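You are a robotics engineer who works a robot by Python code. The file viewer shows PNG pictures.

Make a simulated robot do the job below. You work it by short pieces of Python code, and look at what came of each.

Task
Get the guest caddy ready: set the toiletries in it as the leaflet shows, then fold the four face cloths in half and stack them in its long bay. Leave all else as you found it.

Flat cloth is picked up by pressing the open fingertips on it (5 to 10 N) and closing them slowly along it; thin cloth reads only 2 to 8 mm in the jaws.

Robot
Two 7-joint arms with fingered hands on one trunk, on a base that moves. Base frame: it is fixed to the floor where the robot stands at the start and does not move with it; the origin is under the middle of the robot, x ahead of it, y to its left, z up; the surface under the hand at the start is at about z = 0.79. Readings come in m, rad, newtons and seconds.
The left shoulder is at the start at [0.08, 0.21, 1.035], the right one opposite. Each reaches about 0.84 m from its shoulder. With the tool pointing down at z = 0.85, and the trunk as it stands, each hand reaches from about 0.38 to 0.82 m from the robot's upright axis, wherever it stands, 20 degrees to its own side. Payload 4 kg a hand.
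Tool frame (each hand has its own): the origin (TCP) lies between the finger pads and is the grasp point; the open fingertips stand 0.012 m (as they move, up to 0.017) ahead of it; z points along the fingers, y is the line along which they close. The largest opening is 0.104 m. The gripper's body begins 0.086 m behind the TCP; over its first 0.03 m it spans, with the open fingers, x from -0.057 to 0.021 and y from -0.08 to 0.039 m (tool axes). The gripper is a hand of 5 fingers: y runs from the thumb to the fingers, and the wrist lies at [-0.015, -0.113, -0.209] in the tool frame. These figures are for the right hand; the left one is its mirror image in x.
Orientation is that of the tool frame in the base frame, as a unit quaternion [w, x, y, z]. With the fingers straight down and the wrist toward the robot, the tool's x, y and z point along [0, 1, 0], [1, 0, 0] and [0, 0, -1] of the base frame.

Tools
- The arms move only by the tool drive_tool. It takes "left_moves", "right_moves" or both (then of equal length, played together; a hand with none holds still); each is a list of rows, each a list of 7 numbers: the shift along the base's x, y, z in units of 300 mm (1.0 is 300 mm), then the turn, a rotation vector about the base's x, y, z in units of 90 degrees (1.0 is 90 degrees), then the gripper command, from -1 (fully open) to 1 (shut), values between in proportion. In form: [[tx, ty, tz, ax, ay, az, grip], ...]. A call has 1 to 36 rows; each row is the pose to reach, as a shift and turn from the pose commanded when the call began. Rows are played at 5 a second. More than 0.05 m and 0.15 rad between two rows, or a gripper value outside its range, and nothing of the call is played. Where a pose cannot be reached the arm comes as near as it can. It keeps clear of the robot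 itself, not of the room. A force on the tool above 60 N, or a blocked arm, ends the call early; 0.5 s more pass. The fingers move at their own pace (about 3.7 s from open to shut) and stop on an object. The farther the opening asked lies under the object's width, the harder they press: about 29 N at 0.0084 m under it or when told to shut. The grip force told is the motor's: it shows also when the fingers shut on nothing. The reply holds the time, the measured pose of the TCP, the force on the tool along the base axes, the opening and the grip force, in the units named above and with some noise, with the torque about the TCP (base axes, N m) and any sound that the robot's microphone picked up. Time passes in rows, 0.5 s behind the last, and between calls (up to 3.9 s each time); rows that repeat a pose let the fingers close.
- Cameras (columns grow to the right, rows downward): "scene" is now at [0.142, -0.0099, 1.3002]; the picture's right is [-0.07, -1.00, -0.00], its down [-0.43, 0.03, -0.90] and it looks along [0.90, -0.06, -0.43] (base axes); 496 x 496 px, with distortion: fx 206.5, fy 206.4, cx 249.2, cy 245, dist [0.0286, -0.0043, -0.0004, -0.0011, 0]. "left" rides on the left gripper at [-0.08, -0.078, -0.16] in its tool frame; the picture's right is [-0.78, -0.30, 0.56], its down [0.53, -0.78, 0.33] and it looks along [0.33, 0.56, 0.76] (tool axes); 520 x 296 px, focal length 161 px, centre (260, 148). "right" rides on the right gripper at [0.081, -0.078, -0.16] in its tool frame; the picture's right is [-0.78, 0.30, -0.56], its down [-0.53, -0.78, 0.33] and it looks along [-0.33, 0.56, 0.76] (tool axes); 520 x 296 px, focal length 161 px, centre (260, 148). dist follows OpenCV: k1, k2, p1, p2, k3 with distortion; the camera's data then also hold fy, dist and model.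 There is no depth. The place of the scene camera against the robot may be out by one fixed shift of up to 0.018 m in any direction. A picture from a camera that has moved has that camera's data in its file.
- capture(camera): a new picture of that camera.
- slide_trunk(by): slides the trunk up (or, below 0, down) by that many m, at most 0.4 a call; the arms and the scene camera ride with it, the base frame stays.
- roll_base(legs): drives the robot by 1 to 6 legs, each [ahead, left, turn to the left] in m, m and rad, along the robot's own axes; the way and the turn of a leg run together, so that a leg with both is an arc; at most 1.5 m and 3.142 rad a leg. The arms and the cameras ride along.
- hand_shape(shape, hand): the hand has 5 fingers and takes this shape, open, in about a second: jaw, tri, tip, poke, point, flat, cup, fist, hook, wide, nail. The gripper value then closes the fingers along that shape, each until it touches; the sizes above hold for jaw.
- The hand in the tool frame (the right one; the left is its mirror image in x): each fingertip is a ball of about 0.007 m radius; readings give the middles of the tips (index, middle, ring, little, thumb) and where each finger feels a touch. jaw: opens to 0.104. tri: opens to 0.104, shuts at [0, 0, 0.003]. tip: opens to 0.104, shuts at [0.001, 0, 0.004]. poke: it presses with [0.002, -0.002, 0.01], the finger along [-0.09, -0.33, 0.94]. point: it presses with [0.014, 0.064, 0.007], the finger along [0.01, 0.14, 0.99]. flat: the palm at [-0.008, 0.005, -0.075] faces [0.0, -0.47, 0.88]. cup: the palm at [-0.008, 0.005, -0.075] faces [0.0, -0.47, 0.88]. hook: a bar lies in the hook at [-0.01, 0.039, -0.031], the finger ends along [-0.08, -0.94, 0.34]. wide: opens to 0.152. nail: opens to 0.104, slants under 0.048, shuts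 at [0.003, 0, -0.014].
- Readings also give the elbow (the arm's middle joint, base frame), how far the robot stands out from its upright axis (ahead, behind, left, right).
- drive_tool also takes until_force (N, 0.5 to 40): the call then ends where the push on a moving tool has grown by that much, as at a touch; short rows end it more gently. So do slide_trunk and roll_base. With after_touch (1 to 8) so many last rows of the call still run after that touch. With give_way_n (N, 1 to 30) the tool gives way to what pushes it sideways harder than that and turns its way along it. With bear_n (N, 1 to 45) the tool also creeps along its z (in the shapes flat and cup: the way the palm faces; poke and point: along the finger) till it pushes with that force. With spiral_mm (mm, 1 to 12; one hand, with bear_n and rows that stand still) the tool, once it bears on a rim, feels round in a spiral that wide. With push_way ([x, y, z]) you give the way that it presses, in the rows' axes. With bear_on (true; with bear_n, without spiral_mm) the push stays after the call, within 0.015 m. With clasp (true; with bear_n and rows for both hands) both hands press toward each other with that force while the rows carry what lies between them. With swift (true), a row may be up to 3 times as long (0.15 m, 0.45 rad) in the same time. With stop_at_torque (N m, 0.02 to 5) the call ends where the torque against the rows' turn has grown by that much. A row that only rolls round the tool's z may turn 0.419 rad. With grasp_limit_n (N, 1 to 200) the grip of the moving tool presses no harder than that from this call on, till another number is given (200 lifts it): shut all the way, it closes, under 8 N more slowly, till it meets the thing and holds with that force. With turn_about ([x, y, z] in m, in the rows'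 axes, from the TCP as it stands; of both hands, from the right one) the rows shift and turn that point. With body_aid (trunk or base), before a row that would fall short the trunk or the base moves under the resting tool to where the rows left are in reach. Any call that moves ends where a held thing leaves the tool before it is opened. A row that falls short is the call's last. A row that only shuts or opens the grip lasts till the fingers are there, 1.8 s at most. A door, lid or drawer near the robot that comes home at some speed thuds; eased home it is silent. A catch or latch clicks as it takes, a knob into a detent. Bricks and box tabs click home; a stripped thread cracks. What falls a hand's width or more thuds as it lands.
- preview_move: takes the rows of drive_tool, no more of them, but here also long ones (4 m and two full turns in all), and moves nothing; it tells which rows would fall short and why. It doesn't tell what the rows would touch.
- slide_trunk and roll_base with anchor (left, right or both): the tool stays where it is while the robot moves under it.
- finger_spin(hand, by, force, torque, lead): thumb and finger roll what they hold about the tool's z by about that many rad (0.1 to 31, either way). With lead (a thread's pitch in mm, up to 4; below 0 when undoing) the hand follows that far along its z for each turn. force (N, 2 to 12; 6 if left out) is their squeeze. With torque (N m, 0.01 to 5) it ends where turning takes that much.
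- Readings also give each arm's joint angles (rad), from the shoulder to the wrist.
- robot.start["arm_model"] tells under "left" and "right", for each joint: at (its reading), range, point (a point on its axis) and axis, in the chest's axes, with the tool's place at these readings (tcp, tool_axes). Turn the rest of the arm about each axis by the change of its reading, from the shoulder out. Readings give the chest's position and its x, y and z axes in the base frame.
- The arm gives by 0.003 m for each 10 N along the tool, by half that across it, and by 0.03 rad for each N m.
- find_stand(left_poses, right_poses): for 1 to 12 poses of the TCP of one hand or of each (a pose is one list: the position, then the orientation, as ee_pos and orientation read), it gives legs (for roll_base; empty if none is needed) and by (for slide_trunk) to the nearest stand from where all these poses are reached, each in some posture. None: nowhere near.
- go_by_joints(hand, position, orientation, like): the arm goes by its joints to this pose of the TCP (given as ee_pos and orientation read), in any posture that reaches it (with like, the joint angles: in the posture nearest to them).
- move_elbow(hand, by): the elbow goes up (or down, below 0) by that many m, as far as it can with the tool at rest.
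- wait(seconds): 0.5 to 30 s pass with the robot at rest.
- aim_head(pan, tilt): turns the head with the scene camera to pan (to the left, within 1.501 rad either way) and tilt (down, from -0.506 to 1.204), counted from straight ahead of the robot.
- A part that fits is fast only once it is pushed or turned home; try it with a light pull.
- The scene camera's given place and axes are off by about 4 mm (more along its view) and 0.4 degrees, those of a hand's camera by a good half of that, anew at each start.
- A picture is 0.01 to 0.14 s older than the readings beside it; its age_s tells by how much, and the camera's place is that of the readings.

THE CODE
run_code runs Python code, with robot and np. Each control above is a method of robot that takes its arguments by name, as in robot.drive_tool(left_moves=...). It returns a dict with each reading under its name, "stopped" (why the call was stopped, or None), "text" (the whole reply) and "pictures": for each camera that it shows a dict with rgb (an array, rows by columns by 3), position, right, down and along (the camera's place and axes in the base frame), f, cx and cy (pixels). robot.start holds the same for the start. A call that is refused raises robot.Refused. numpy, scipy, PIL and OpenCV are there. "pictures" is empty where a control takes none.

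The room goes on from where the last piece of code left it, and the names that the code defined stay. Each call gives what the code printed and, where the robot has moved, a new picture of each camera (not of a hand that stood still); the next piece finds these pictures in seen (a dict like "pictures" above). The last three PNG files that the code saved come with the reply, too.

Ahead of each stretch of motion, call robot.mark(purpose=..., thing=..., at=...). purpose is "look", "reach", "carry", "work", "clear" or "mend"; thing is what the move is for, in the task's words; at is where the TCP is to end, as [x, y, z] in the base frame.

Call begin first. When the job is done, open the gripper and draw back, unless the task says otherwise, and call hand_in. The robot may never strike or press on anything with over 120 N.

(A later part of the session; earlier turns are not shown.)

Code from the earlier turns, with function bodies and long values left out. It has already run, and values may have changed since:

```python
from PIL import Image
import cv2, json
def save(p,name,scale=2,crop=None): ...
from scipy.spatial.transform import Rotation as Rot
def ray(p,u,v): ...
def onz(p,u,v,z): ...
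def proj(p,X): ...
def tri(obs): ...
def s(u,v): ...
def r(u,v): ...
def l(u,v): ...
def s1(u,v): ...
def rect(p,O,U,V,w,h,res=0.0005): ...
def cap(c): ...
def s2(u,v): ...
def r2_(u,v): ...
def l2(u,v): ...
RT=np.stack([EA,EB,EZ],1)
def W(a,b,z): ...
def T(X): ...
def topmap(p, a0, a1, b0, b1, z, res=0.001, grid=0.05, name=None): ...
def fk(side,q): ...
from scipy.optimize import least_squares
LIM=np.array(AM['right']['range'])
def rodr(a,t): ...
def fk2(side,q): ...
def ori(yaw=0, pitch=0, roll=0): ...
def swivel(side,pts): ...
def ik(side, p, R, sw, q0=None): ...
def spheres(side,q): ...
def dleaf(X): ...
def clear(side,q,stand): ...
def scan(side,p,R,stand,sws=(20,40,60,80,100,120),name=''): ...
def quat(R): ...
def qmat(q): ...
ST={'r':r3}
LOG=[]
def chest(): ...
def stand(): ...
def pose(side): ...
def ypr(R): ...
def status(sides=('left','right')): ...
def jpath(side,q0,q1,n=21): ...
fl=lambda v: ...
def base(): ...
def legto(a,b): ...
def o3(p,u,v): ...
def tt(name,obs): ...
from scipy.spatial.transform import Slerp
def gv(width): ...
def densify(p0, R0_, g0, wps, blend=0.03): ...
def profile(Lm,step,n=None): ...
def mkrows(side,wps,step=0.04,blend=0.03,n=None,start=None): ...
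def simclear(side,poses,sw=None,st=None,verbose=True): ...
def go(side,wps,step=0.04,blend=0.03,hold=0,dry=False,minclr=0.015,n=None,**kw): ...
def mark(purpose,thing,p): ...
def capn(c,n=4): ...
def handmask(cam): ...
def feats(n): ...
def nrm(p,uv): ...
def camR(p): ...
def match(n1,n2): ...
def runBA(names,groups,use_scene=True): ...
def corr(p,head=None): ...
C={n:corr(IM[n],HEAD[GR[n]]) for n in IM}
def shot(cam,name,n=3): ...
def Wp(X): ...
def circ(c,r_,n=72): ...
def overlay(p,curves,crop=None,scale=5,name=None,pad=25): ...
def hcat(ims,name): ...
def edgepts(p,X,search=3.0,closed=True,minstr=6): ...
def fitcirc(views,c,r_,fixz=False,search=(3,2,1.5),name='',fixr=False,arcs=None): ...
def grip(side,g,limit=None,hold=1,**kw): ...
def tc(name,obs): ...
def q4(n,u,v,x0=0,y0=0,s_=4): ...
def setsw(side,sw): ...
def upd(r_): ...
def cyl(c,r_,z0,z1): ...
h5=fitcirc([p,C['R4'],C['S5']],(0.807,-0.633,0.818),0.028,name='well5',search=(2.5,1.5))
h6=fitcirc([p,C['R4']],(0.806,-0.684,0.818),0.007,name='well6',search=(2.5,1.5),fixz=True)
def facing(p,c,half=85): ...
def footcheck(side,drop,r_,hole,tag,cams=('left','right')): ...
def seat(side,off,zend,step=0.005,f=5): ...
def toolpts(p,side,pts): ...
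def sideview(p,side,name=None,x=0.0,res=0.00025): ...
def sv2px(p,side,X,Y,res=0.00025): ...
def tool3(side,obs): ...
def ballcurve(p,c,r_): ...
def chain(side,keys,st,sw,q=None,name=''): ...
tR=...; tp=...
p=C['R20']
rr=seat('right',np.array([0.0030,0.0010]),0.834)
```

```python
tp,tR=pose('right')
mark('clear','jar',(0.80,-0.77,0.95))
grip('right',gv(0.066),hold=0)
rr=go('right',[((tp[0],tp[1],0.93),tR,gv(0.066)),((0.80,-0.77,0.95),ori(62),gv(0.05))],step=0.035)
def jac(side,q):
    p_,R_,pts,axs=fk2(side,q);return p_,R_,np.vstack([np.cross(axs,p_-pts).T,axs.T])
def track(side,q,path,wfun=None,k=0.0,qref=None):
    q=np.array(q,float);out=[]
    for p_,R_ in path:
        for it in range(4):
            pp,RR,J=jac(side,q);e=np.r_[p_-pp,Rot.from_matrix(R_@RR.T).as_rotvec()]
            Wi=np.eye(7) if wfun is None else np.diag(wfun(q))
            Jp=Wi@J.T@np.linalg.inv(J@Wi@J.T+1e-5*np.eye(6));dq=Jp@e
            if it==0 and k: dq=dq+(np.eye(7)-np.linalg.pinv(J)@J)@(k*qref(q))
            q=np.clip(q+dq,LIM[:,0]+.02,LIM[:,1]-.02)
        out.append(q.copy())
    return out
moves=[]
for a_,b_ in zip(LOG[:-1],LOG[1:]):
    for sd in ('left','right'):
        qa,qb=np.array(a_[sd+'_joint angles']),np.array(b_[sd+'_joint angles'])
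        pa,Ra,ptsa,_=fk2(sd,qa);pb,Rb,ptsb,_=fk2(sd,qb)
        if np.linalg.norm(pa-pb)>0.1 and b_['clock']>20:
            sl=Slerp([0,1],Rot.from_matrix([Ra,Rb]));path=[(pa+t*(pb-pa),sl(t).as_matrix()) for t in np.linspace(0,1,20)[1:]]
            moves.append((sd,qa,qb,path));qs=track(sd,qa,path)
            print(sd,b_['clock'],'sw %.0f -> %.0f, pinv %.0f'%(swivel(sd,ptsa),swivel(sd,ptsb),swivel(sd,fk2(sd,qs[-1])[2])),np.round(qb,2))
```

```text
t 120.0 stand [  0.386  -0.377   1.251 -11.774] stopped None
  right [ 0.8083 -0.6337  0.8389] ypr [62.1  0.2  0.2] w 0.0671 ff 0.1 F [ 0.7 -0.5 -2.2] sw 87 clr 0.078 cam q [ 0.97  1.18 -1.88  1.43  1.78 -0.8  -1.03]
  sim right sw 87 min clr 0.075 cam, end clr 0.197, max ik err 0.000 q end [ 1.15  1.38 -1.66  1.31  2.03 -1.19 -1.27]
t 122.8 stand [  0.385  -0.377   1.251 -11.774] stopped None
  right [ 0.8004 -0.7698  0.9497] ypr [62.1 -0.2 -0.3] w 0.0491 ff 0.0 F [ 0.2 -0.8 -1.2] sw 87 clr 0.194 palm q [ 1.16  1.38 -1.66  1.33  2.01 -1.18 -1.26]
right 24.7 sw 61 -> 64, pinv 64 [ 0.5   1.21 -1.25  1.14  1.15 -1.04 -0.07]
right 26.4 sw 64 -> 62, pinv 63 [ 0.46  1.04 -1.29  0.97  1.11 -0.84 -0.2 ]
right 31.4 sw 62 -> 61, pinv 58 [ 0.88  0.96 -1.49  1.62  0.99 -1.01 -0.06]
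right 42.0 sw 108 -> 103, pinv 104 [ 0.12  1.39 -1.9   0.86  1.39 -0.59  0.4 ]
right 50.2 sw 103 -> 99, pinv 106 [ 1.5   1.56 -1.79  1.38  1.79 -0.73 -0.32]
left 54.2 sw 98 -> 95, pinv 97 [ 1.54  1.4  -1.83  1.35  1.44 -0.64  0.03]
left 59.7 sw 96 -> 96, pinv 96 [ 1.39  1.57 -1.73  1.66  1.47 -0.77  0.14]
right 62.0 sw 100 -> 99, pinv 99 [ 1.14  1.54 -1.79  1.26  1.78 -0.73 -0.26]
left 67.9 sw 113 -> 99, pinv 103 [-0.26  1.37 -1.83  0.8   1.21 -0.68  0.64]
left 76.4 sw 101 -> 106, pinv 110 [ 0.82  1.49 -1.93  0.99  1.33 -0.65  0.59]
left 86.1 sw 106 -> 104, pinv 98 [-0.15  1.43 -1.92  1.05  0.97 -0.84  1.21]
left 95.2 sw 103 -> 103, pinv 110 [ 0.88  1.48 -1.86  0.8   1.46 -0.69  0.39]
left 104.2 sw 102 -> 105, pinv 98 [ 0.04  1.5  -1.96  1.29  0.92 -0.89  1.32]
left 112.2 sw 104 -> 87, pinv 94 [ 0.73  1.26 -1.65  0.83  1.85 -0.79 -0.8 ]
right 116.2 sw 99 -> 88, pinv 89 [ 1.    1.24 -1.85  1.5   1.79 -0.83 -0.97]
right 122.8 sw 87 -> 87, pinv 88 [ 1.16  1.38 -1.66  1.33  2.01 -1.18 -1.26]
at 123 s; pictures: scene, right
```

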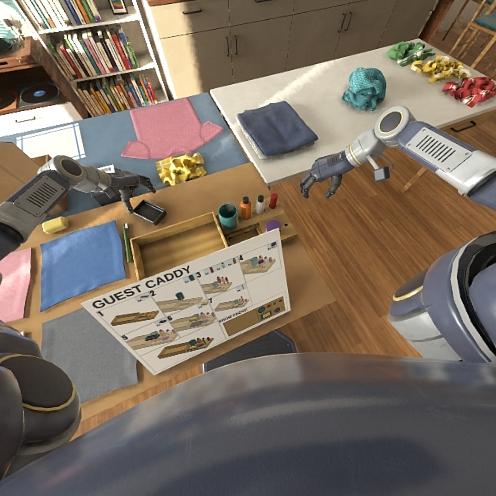

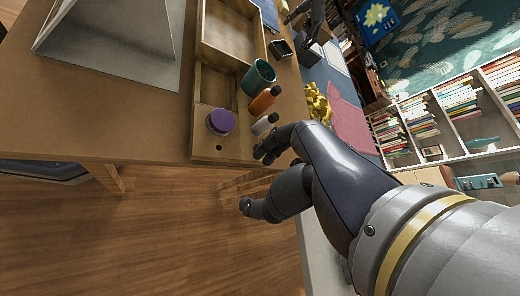

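```python
def simclear(side,poses,sw=None,st=None,verbose=True,q=None):
    st=st or stand();Rz=Rot.from_euler('z',st[3],degrees=True).as_matrix()
    q=np.array(ST['r'][side+'_joint angles']) if q is None else q
    path=[(Rz.T@(p-np.array(st[:3])),Rz.T@R) for p,R in poses];qs=track(side,q,path)
    cl=[clear(side,x,st) for x in qs];err=max(np.linalg.norm(fk2(side,x)[0]-pp[0]) for x,pp in zip(qs,path));w=min(cl)
    if verbose: print('  sim',side,'sw end %.0f min clr %.3f %s (row %d/%d), end clr %.3f, err %.3f'%(swivel(side,fk2(side,qs[-1])[2]),w[0],w[1],cl.index(w),len(cl),cl[-1][0],err),'q end',np.round(qs[-1],2))
    SIM['q']=qs[-1];return w[0]
SIM={}
def densify(p0,R0_,g0,wps,blend=0.03):
    P_=[np.array(p0,float)];Rs=[R0_];G=[g0]
    for p,R,g in wps:
        P_.append(np.array(p,float) if p is not None else P_[-1]);Rs.append(R if R is not None else Rs[-1]);G.append(G[-1] if g is None else g)
    X=[];ref=Rot.from_matrix(R0_)
    for i in range(len(P_)-1):
        ang=(Rot.from_matrix(Rs[i+1])*Rot.from_matrix(Rs[i]).inv()).magnitude()
        L_=max(np.linalg.norm(P_[i+1]-P_[i]),ang/3.2,0.002);n=int(np.ceil(L_/0.001))
        t=np.arange(n)/n;sl=Slerp([0,1],Rot.from_matrix([Rs[i],Rs[i+1]]))
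        X.append(np.c_[P_[i]+t[:,None]*(P_[i+1]-P_[i]),(sl(t)*ref.inv()).as_rotvec(),G[i]+t*(G[i+1]-G[i])])
    X.append(np.r_[P_[-1],(Rot.from_matrix(Rs[-1])*ref.inv()).as_rotvec(),G[-1]][None]);X=np.vstack(X)
    for i in range(1,len(X)):   # keep the rotation vector continuous past 180 degrees
        v=X[i,3:6];a=np.linalg.norm(v)
        if a>2.5 and v@X[i-1,3:6]<0: X[i,3:6]=v/a*(a-2*np.pi)
    k=int(blend/0.001)
    if k>0 and len(wps)>1:
        C_=np.vstack([np.zeros((1,7)),np.cumsum(X,0)]);N=len(X);i=np.arange(N);h=np.minimum(k,np.minimum(i,N-1-i))
        X=(C_[i+h+1]-C_[i-h])/(2*h+1)[:,None]
    return X
def plan(side,start,wps,st,sw,qseed=None):
    Rz=Rot.from_euler('z',st[3],degrees=True).as_matrix()
    q,e,_=ik(side,Rz.T@(np.array(start[0])-np.array(st[:3])),Rz.T@start[1],sw,qseed)
    print('   start err %.3f clr %.3f %s'%((e,)+clear(side,q,st)),np.round(q,2),end=' ')
    rows,poses=mkrows(side,wps,start=(np.array(start[0]),start[1]));return simclear(side,poses,st=st,q=q)
ql=np.array(ST['r']['left_joint angles'])
for st in [(0.385,-0.379,1.25,-12),(0.385,-0.379,1.25,-22),(0.40,-0.379,1.25,-22),(0.40,-0.379,1.29,-25)]:
  print(st)
  for sw in (87,115):
    plan('left',((1.071,-0.24,0.809),ori(-51.4)),[((1.06,-0.25,0.90),ori(-55),None),((0.86,-0.40,0.93),ori(-150),None),((0.8055,-0.528,0.92),ori(-180),None),((0.8055,-0.528,0.817),ori(-180),None)],st,sw,ql)
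def rectpts(c,L_,Wd,ang,n=14,m=0.008):
    u=np.array([np.cos(ang),np.sin(ang),0]);v=np.array([-u[1],u[0],0]);c=np.array(c);tl=np.linspace(-L_/2+m,L_/2-m,n)[:,None];tw=np.linspace(-Wd/2+m,Wd/2-m,n)[:,None]
    return [c+tl*u+Wd/2*v,c+tl*u-Wd/2*v,c+tw*v+L_/2*u,c+tw*v-L_/2*u]
p=shot('left','L21');topmap(p,0.99,1.15,-0.32,-0.16,0.812,res=0.0002,grid=0.01,name='a.png')
```

```text
(0.385, -0.379, 1.25, -12)
   start err 0.000 clr 0.049 elbow [ 0.64  1.15 -1.66  0.62  1.96 -0.73 -1.  ]   sim left sw end 92 min clr 0.026 elbow (row 23/24), end clr 0.026, err 0.000 q end [-0.35  1.19 -1.65  0.27  2.01 -1.63 -2.37]
   start err 0.000 clr 0.091 elbow [ 0.59  1.29 -2.11  0.62  2.55 -0.61 -1.15]   sim left sw end 110 min clr 0.046 elbow (row 23/24), end clr 0.046, err 0.000 q end [-0.37  1.23 -1.97  0.27  2.33 -1.6  -2.39]
(0.385, -0.379, 1.25, -22)
   start err 0.000 clr 0.061 elbow [ 0.99  1.14 -1.72  0.83  1.88 -0.7  -0.93]   sim left sw end 89 min clr 0.064 elbow (row 23/24), end clr 0.064, err 0.000 q end [ 0.04  1.17 -1.7   0.67  1.96 -1.54 -2.19]
   start err 0.000 clr 0.104 upper [ 0.92  1.32 -2.14  0.83  2.49 -0.54 -1.13]   sim left sw end 107 min clr 0.076 palm (row 19/24), end clr 0.092, err 0.000 q end [ 0.01  1.27 -1.99  0.67  2.27 -1.45 -2.24]
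(0.4, -0.379, 1.25, -22)
   start err 0.000 clr 0.069 upper [ 1.04  1.14 -1.75  0.92  1.83 -0.68 -0.88]   sim left sw end 88 min clr 0.072 upper (row 23/24), end clr 0.072, err 0.000 q end [ 0.06  1.16 -1.7   0.76  1.95 -1.51 -2.13]
   start err 0.000 clr 0.108 upper [ 0.96  1.34 -2.16  0.92  2.45 -0.5  -1.08]   sim left sw end 105 min clr 0.076 palm (row 19/24), end clr 0.095, err 0.000 q end [ 0.03  1.27 -1.98  0.76  2.24 -1.41 -2.19]
(0.4, -0.379, 1.29, -25)
   start err 0.000 clr 0.071 elbow [ 1.09  1.07 -1.76  0.83  1.9  -0.64 -1.01]   sim left sw end 89 min clr 0.076 palm (row 19/24), end clr 0.088, err 0.000 q end [ 0.1   1.1  -1.74  0.7   1.95 -1.45 -2.19]
   start err 0.000 clr 0.128 elbow [ 1.    1.25 -2.18  0.83  2.53 -0.48 -1.23]   sim left sw end 108 min clr 0.076 palm (row 19/24), end clr 0.122, err 0.000 q end [ 0.06  1.2  -2.03  0.7   2.27 -1.35 -2.25]
at 123 s; pictures: a.png
```

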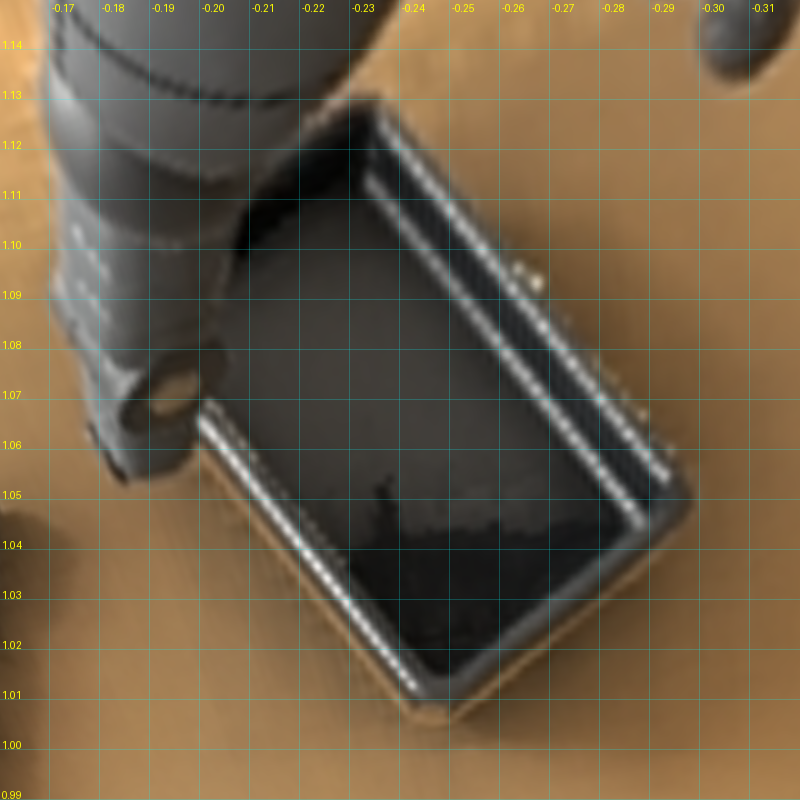

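```python
def fitbox(views,c,L_,Wd,ang,ztop,zbot,name='',search=(2.5,1.5,1),fix=(),m=0.008,inner=False):
    x=np.array([c[0],c[1],L_,Wd,ang,ztop]);x00=x.copy()
    def edges(x,p):
        o=T(p['position']);E=rectpts((x[0],x[1],x[5]),x[2],x[3],x[4],m=m);out=[]
        for e in E:
            nrm_=e.mean(0)[:2]-x[:2]
            if not inner and (o[:2]-e.mean(0)[:2])@nrm_>0: e=e.copy();e[:,2]=zbot+(x[5]-x00[5] if 'rigid' in fix else 0)
            out.append(e)
        return out
    for sr in search:
        D=[[edgepts(p,e,sr,closed=False) for e in edges(x,p)] for p in views]
        def f(x):
            o=[((proj(p,Wp(e))-E)*nn).sum(1)[ok] for p,Dp in zip(views,D) for e,(E,nn,ok) in zip(edges(x,p),Dp)]
            return np.r_[np.concatenate(o),[(x[i]-x00[i])*(1e5 if k in fix else 10) for i,k in ((2,'L'),(3,'W'),(5,'z'))]]
        s_=least_squares(f,x,loss='cauchy',f_scale=0.4,x_scale=[.001]*4+[.01,.001]);x=s_.x
    print('%-10s'%name,'c',x[:2],'L %.4f W %.4f ang %.1f ztop %.4f'%(x[2],x[3],np.degrees(x[4]),x[5]),'n',len(s_.fun),'med %.2f'%np.median(abs(s_.fun)))
    return x,[edges(x,p) for p in views]
vs=[C['L21'],C['L15'],C['R9'],C['L14']]
dish,E=fitbox(vs,(1.070,-0.2395),0.106,0.068,np.radians(38.6),0.810,0.790,name='dish')
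hcat([overlay(p,e,scale=5,pad=6) for p,e in zip(vs[:3],E)],'a.png')
rec,E=fitbox([C['L19'],C['R7'],C['L18']],(0.8055,-0.528),0.112,0.074,np.radians(90),0.808,0.797,name='recess',inner=True,search=(1.5,1))
hcat([overlay(p,e,scale=5,pad=10) for p,e in zip([C['L19'],C['R7']],E)],'b.png')
```

```text
dish       c [ 1.0678 -0.2397] L 0.1011 W 0.0607 ang 38.6 ztop 0.8165 n 213 med 0.21
recess     c [ 0.8052 -0.5289] L 0.1135 W 0.0738 ang 89.7 ztop 0.8073 n 113 med 0.12
at 123 s; pictures: a.png, b.png
```

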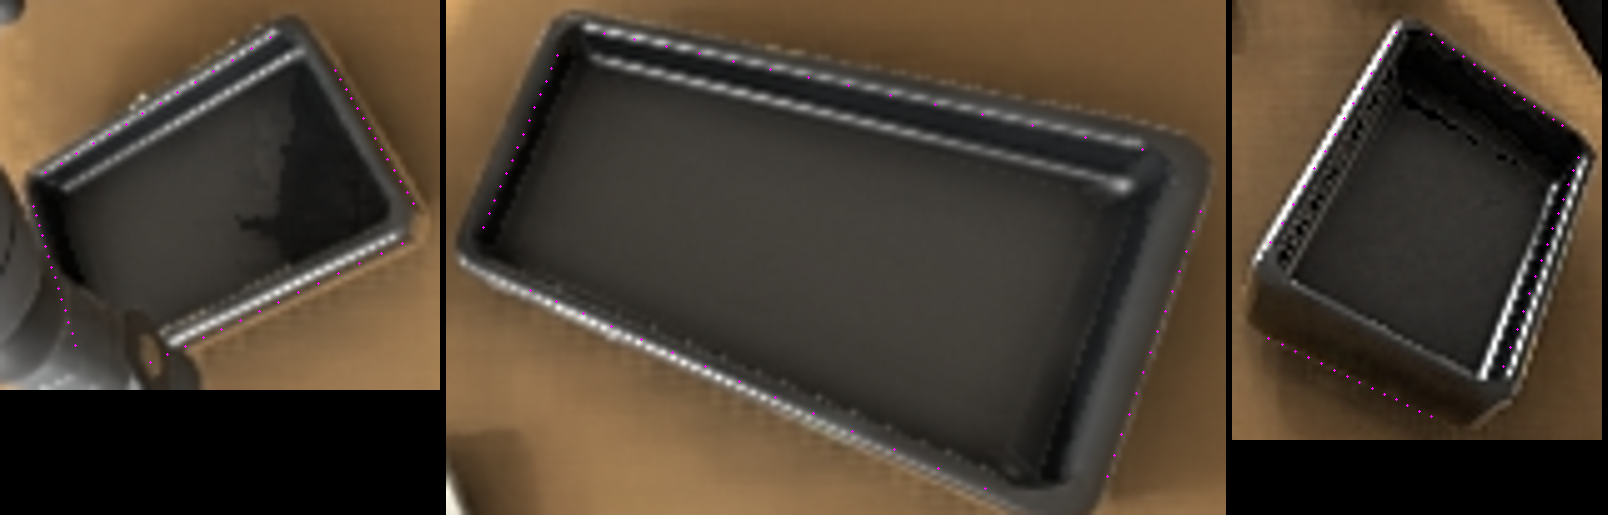

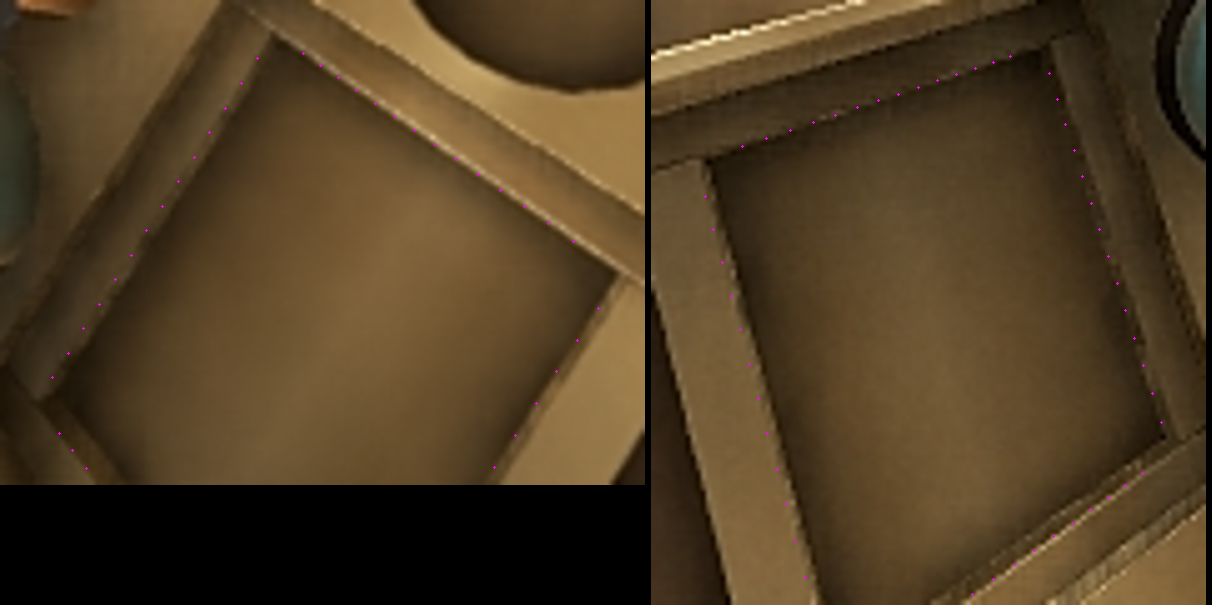

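```python
mark('reach','soap dish',(1.071,-0.2397,0.808))
rr=upd(robot.roll_base(legs=[[0,0,float(np.radians(-10.5))]],anchor='both'));status()
rr=go('left',[((1.071,-0.2397,0.84),ori(-51.4),gv(0.09)),((1.071,-0.2397,0.808),ori(-51.4),gv(0.086))],step=0.02)
if rr:
    rr=grip('left',1,limit=12,hold=2)
    p=shot('left','L22');topmap(p,0.99,1.15,-0.32,-0.16,0.810,res=0.0002,grid=0.01,name='a.png')
    DISH0=pose('left')
```

```text
t 124.8 stand [  0.385  -0.377   1.25  -22.122] stopped None
  left [ 1.0703 -0.2374  0.8751] ypr [-51.2   0.3   0.2] w 0.0926 ff 0.1 F [-1.6 -1.7 -1.5] sw 87 clr 0.095 upper q [ 1.08  1.26 -1.69  1.01  1.81 -0.77 -0.76]
  right [ 0.8016 -0.7675  0.9495] ypr [62.1  0.  -0.1] w 0.0491 ff 0.0 F [-1.  -1.1 -1.4] sw 86 clr 0.193 palm q [ 0.83  1.37 -1.62  1.17  2.03 -1.2  -1.27]
  sim left sw end 84 min clr 0.057 elbow (row 4/5), end clr 0.057, err 0.000 q end [ 0.99  1.12 -1.68  0.83  1.83 -0.72 -0.92]
t 126.3 stand [  0.386  -0.377   1.25  -22.089] stopped None
  left [ 1.0708 -0.2394  0.8073] ypr [-51.4   0.1  -0. ] w 0.0858 ff 0.0 F [-0.3 -0.1  1. ] sw 84 clr 0.058 elbow q [ 1.    1.12 -1.67  0.84  1.83 -0.72 -0.93]
t 128.3 stand [  0.386  -0.377   1.25  -22.094] stopped None
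  left [ 1.0709 -0.2393  0.8077] ypr [-51.4   0.1  -0. ] w 0.0658 ff 12.4 F [-0.4 -0.1  1.3] sw 84 clr 0.058 elbow q [ 1.    1.12 -1.67  0.84  1.83 -0.72 -0.92]
   {'left_touch': [[-0.0085, 0.0325, 0.0047], [0.0092, 0.0329, 0.004], None, None, [-0.0003, -0.0372, 0.0024]]}
at 128 s; pictures: scene, left, a.png
```

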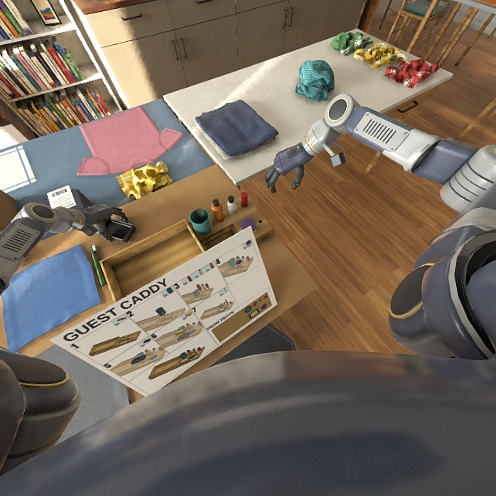

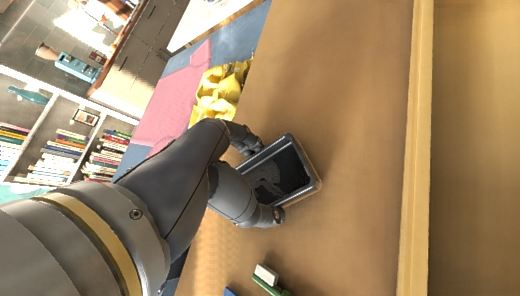

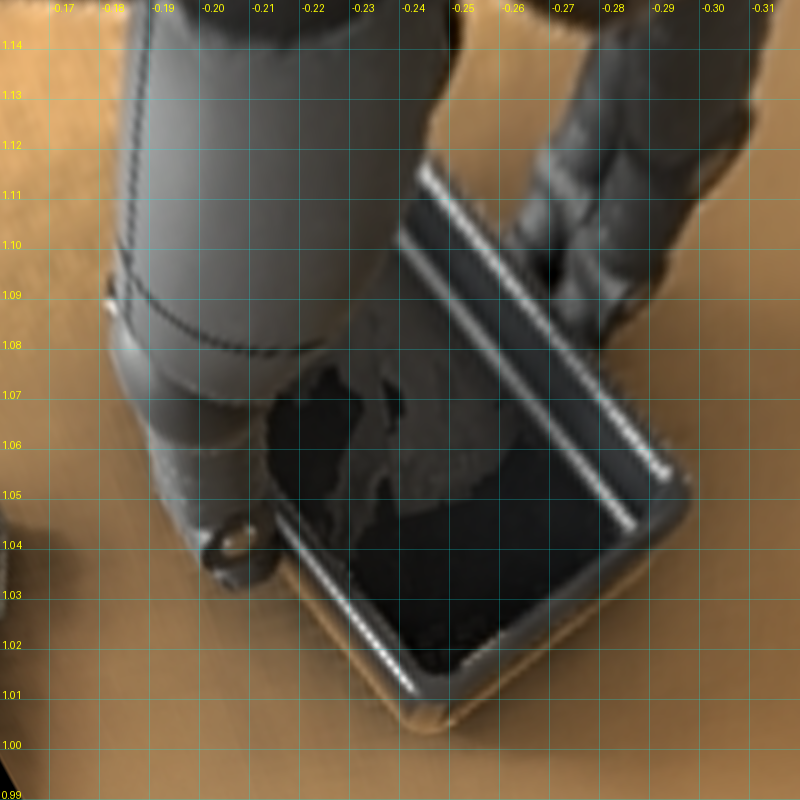

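```python
mark('carry','soap dish',(0.8052,-0.529,0.818))
rr=go('left',[((1.065,-0.245,0.90),ori(-55),None),((0.85,-0.39,0.935),ori(-150),None),((0.8052,-0.525,0.925),ori(-180),None),((0.8052,-0.529,0.84),ori(-180),None)],step=0.04)
pl,pr=shot('left','L23'),shot('right','R23');tp,tR=pose('left');zt=tp[2]+0.0023
def boxcurves(c,L_,Wd,ang): return rectpts(c,L_,Wd,ang,n=20,m=0.002)
cur=boxcurves((tp[0],tp[1],zt),0.108,0.069,np.pi/2)+boxcurves((0.8052,-0.5289,0.8073),0.1135,0.0738,np.pi/2)
hcat([overlay(pl,cur,scale=7,pad=12),overlay(pr,cur,scale=9,pad=12)],'a.png')
hcat([topmap(pl,0.74,0.87,-0.61,-0.45,zt,res=0.0002,grid=0.01),topmap(pr,0.74,0.87,-0.61,-0.45,zt,res=0.0002,grid=0.01)],'b.png')
```

```text
sim left sw end 87 min clr 0.066 elbow (row 0/24), end clr 0.073, err 0.000 q end [ 0.07  1.2  -1.66  0.74  1.95 -1.57 -2.13]
t 133.5 stand [  0.385  -0.379   1.25  -22.094] stopped None
  left [ 0.8048 -0.53    0.8398] ypr [179.9   0.2   0.1] w 0.0653 ff 12.2 F [-0.9 -0.2 -1.5] sw 85 clr 0.072 elbow q [ 0.08  1.19 -1.64  0.76  1.92 -1.57 -2.12]
   {'left_touch': [[-0.0076, 0.0327, 0.0043], [0.0092, 0.0323, 0.0034], None, None, [-0.0006, -0.0363, 0.0037]]}
at 134 s; pictures: scene, left, a.png, b.png
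```

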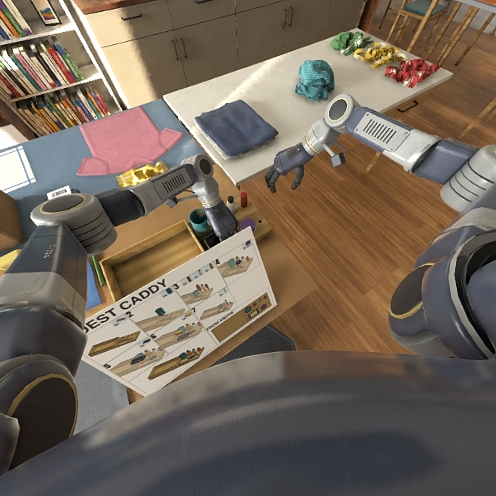

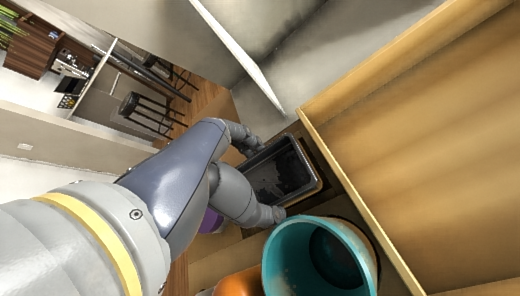

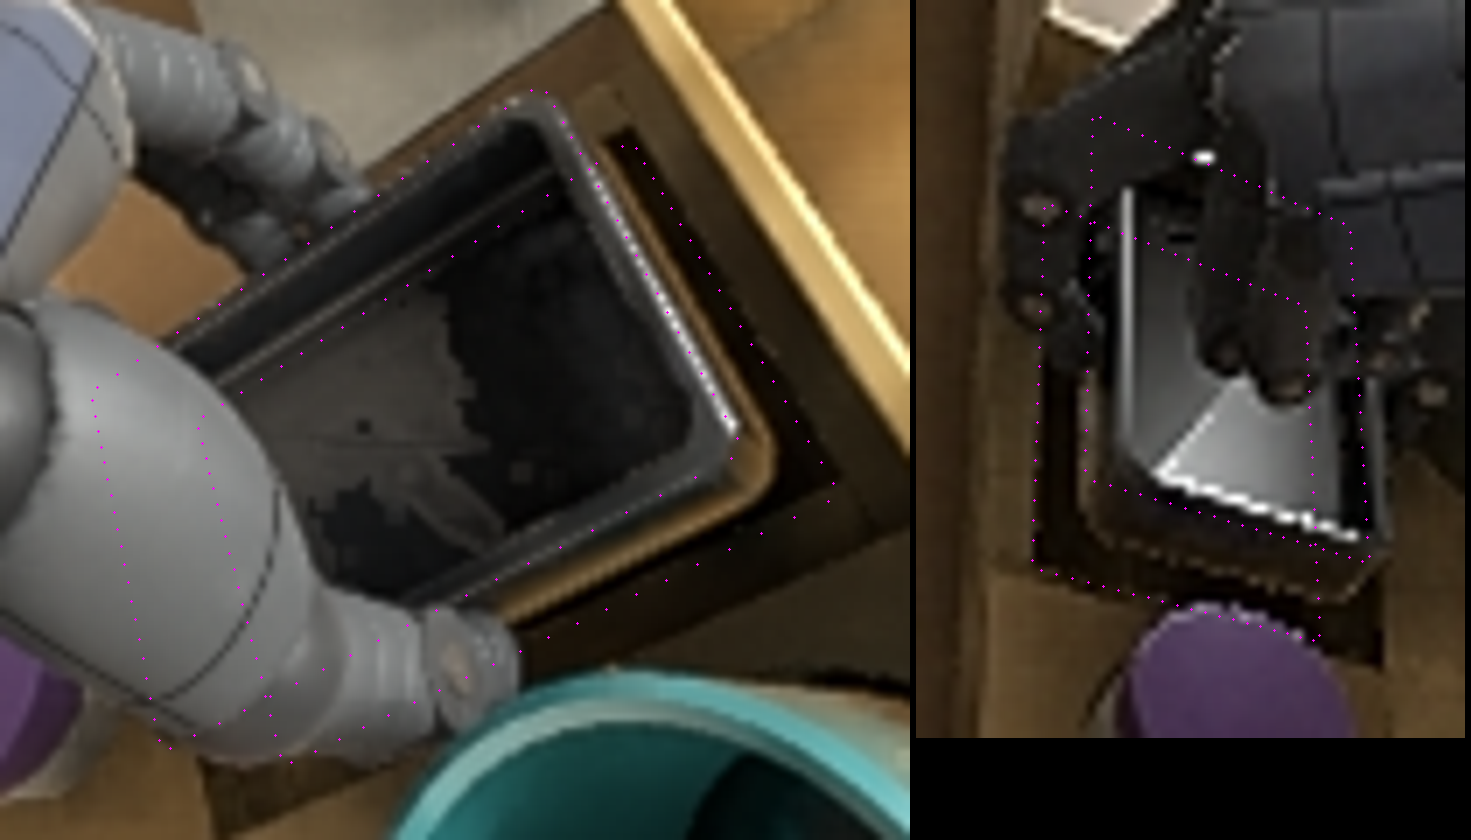

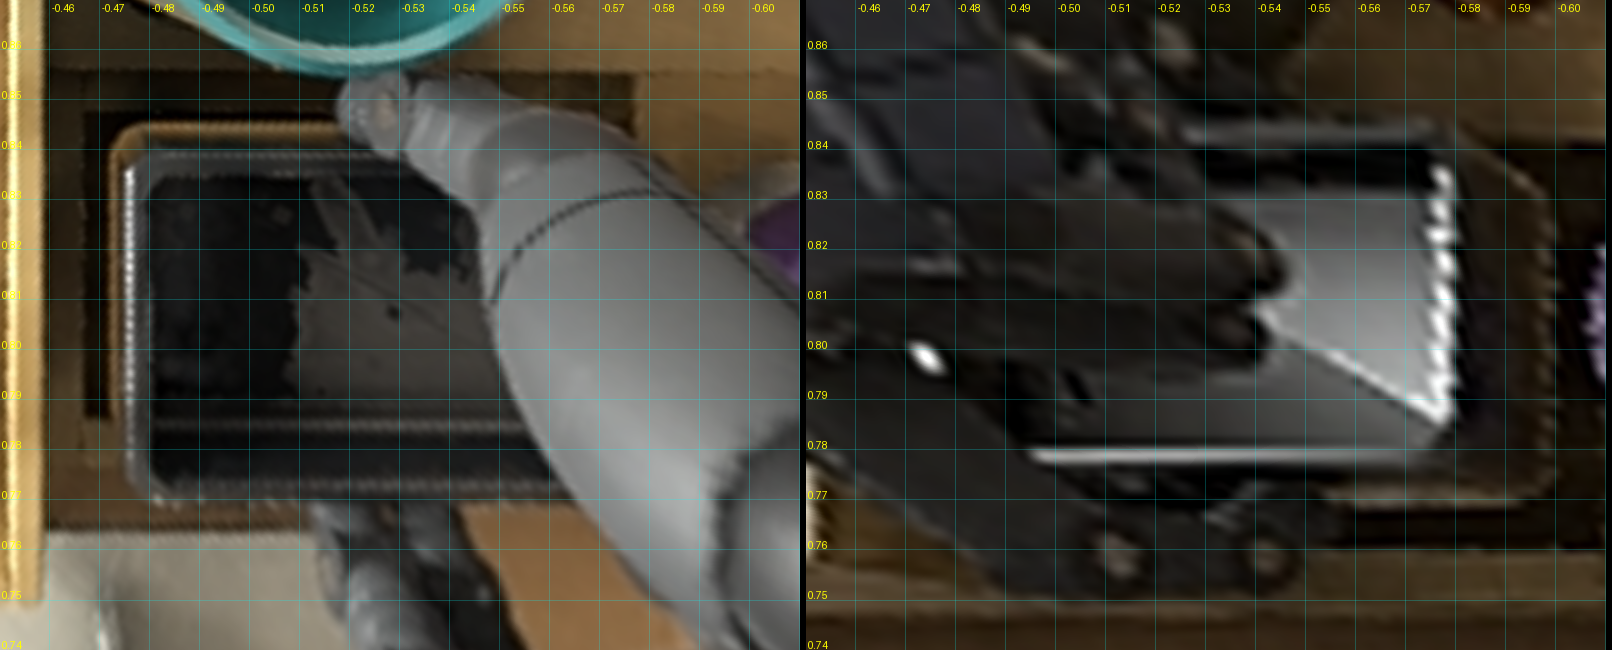

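```python
def bright(im,g=0.55): return Image.fromarray((255*(np.array(im)/255.)**g).astype(np.uint8))
hcat([bright(topmap(pl,0.74,0.87,-0.61,-0.45,0.8073,res=0.0002,grid=0.01)),bright(topmap(pr,0.74,0.87,-0.61,-0.45,0.8073,res=0.0002,grid=0.01))],'a.png')
zb=tp[2]-0.0187+0.001
hcat([bright(topmap(pl,0.74,0.87,-0.61,-0.45,zb,res=0.0002,grid=0.01)),bright(topmap(pr,0.74,0.87,-0.61,-0.45,zb,res=0.0002,grid=0.01))],'b.png')
print(T(pl['position']),T(pr['position']))
```

```text
[ 0.8825 -0.4498  0.9978] [ 0.6936 -0.8018  1.1098]
at 134 s; pictures: a.png, b.png
```

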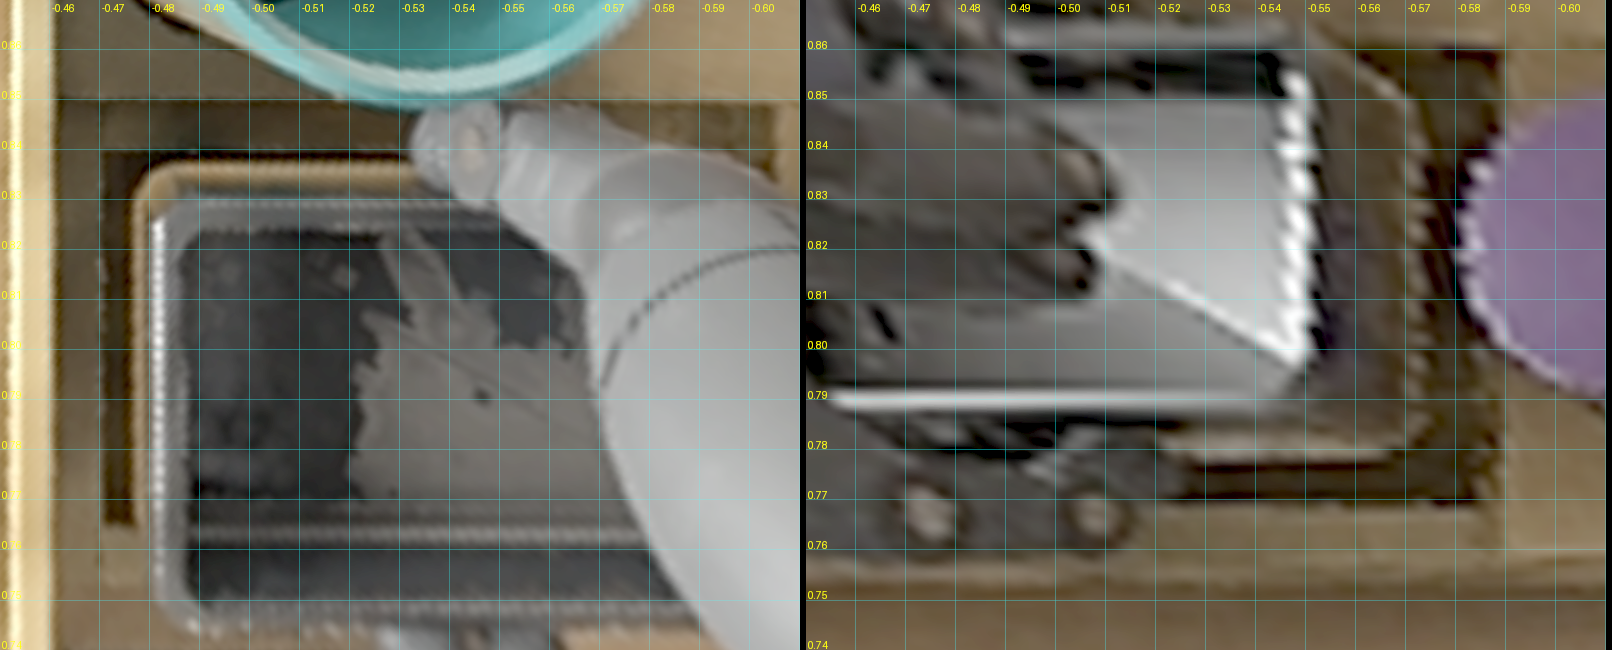

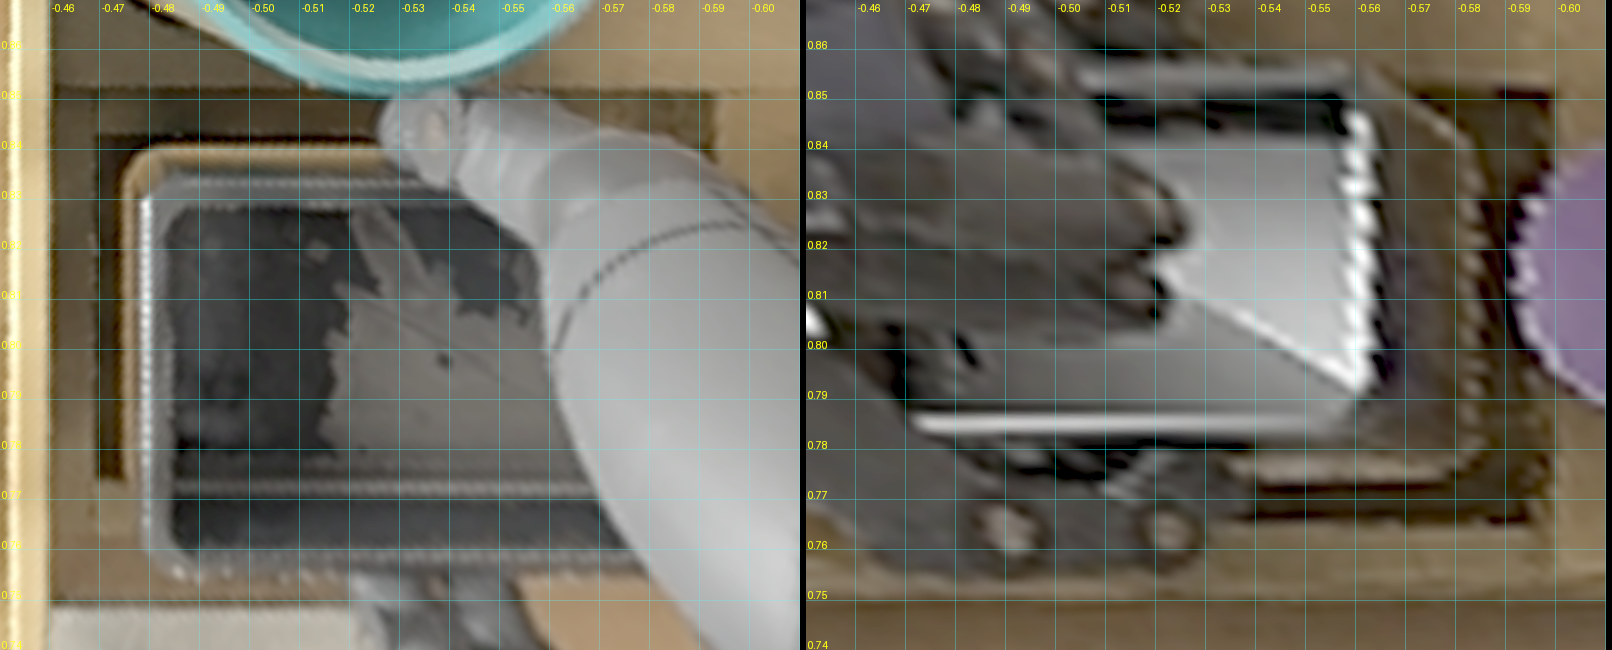

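```python
rr=seat('left',np.array([-0.0031,0.0010]),0.812,step=0.004)
pl,pr=shot('left','L24'),shot('right','R24')
hcat([bright(topmap(pl,0.74,0.87,-0.61,-0.45,0.8073,res=0.0002,grid=0.01)),bright(topmap(pr,0.74,0.87,-0.61,-0.45,0.8073,res=0.0002,grid=0.01))],'a.png')
```

```text
sim left sw end 86 min clr 0.057 elbow (row 8/9), end clr 0.057, err 0.000 q end [ 0.04  1.14 -1.65  0.67  1.91 -1.54 -2.18]
t 135.7 stand [  0.386  -0.379   1.25  -22.089] stopped stopped in row 8 (left hand): the force on the tool changed by as much as was asked; the commanded pose now lies on the row's line, as far along as the tool got
  left [ 0.802  -0.5293  0.8218] ypr [179.9   0.2   0.1] w 0.0645 ff 12.3 F [-1.1  0.7  0.1] sw 86 clr 0.066 elbow q [ 0.06  1.17 -1.67  0.72  1.93 -1.54 -2.15]
   {'left_touch': [[-0.0093, 0.0319, 0.0045], [0.0085, 0.0334, 0.0037], None, None, [0.0001, -0.0375, 0.0027]]}
at 136 s; pictures: scene, left, a.png
```

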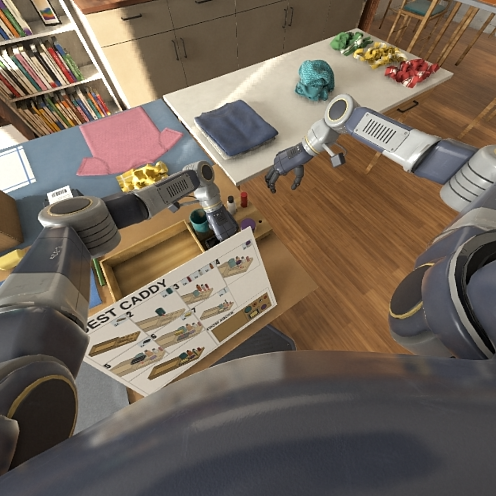

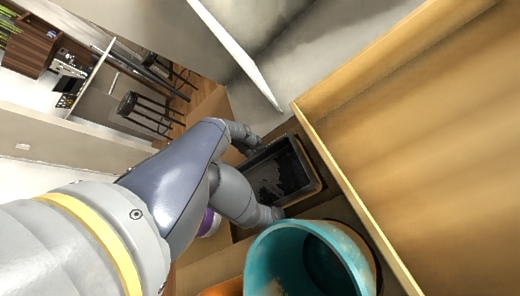

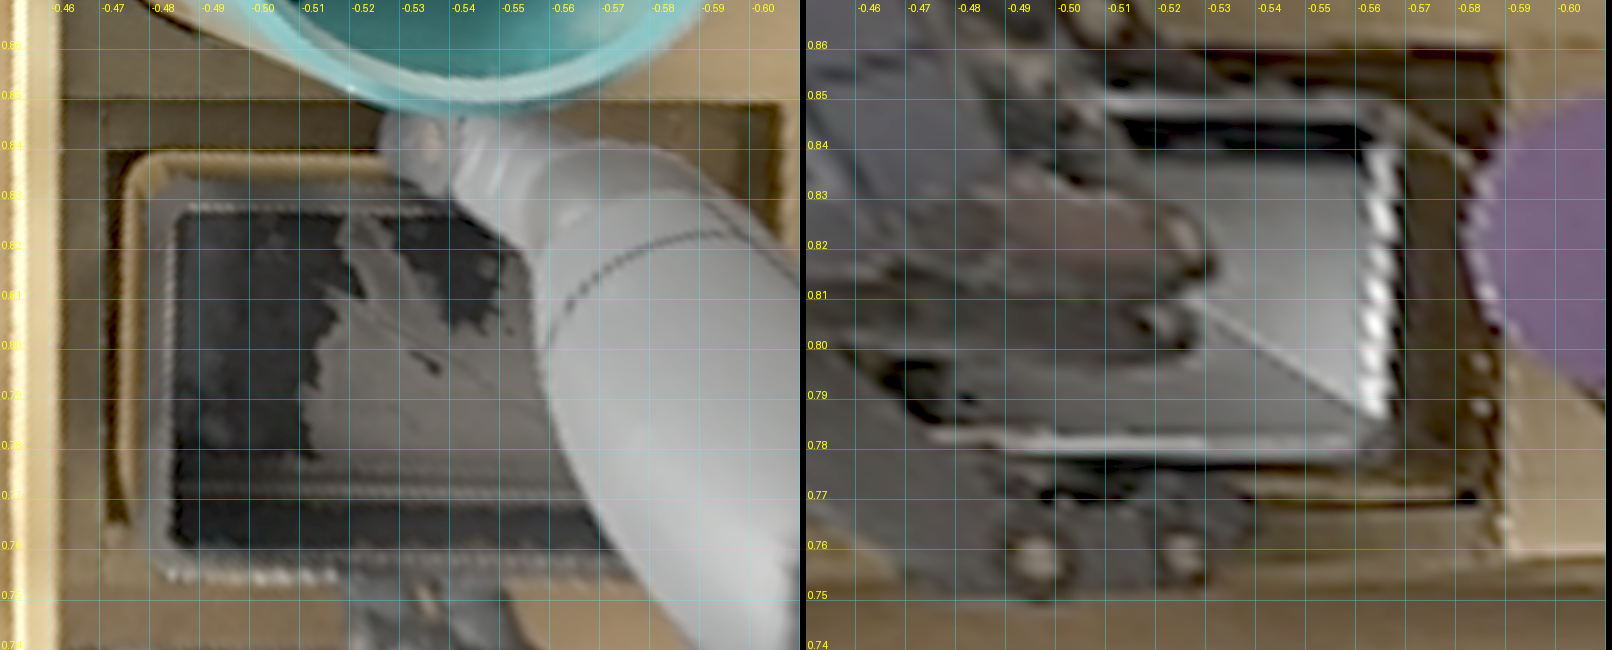

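```python
def crop(p,cr,sc,g=1.0):
    im=Image.fromarray(p['rgb']).crop(cr);im=im.resize((im.width*sc,im.height*sc),Image.BICUBIC);return bright(im,g) if g!=1 else im
hcat([crop(C[k],(235,120,335,230),7,0.6) for k in ('L23','L24')],'a.png')
hcat([crop(C[k],(190,45,260,130),10,0.6) for k in ('R23','R24')],'b.png')
def loc(k,cr):
    a_=cv2.cvtColor(C['L23']['rgb'],cv2.COLOR_RGB2GRAY).astype(np.float32);b_=cv2.cvtColor(C[k]['rgb'],cv2.COLOR_RGB2GRAY).astype(np.float32)
    return cv2.phaseCorrelate(a_[cr[1]:cr[3],cr[0]:cr[2]],b_[cr[1]:cr[3],cr[0]:cr[2]],cv2.createHanningWindow((cr[2]-cr[0],cr[3]-cr[1]),cv2.CV_32F))
print(loc('L24',(298,170,326,200)),loc('L24',(275,130,300,155)),ST['r']['left_ft_torque'],ST['r']['left_fingertips'])
```

```text
((-5.605121671817013, 2.491068927584614), -0.11783066219753689) ((-0.890395826283692, 1.340734441260878), 0.5782311553955078) [-0.19, -0.16, 0.15] [[-0.0087, 0.0375, 0.0041], [0.0077, 0.0371, 0.0043], [0.0243, -0.0045, -0.0667], [0.0374, -0.0059, -0.0712], [0.001, -0.0424, 0.0027]]
at 136 s; pictures: a.png, b.png
```

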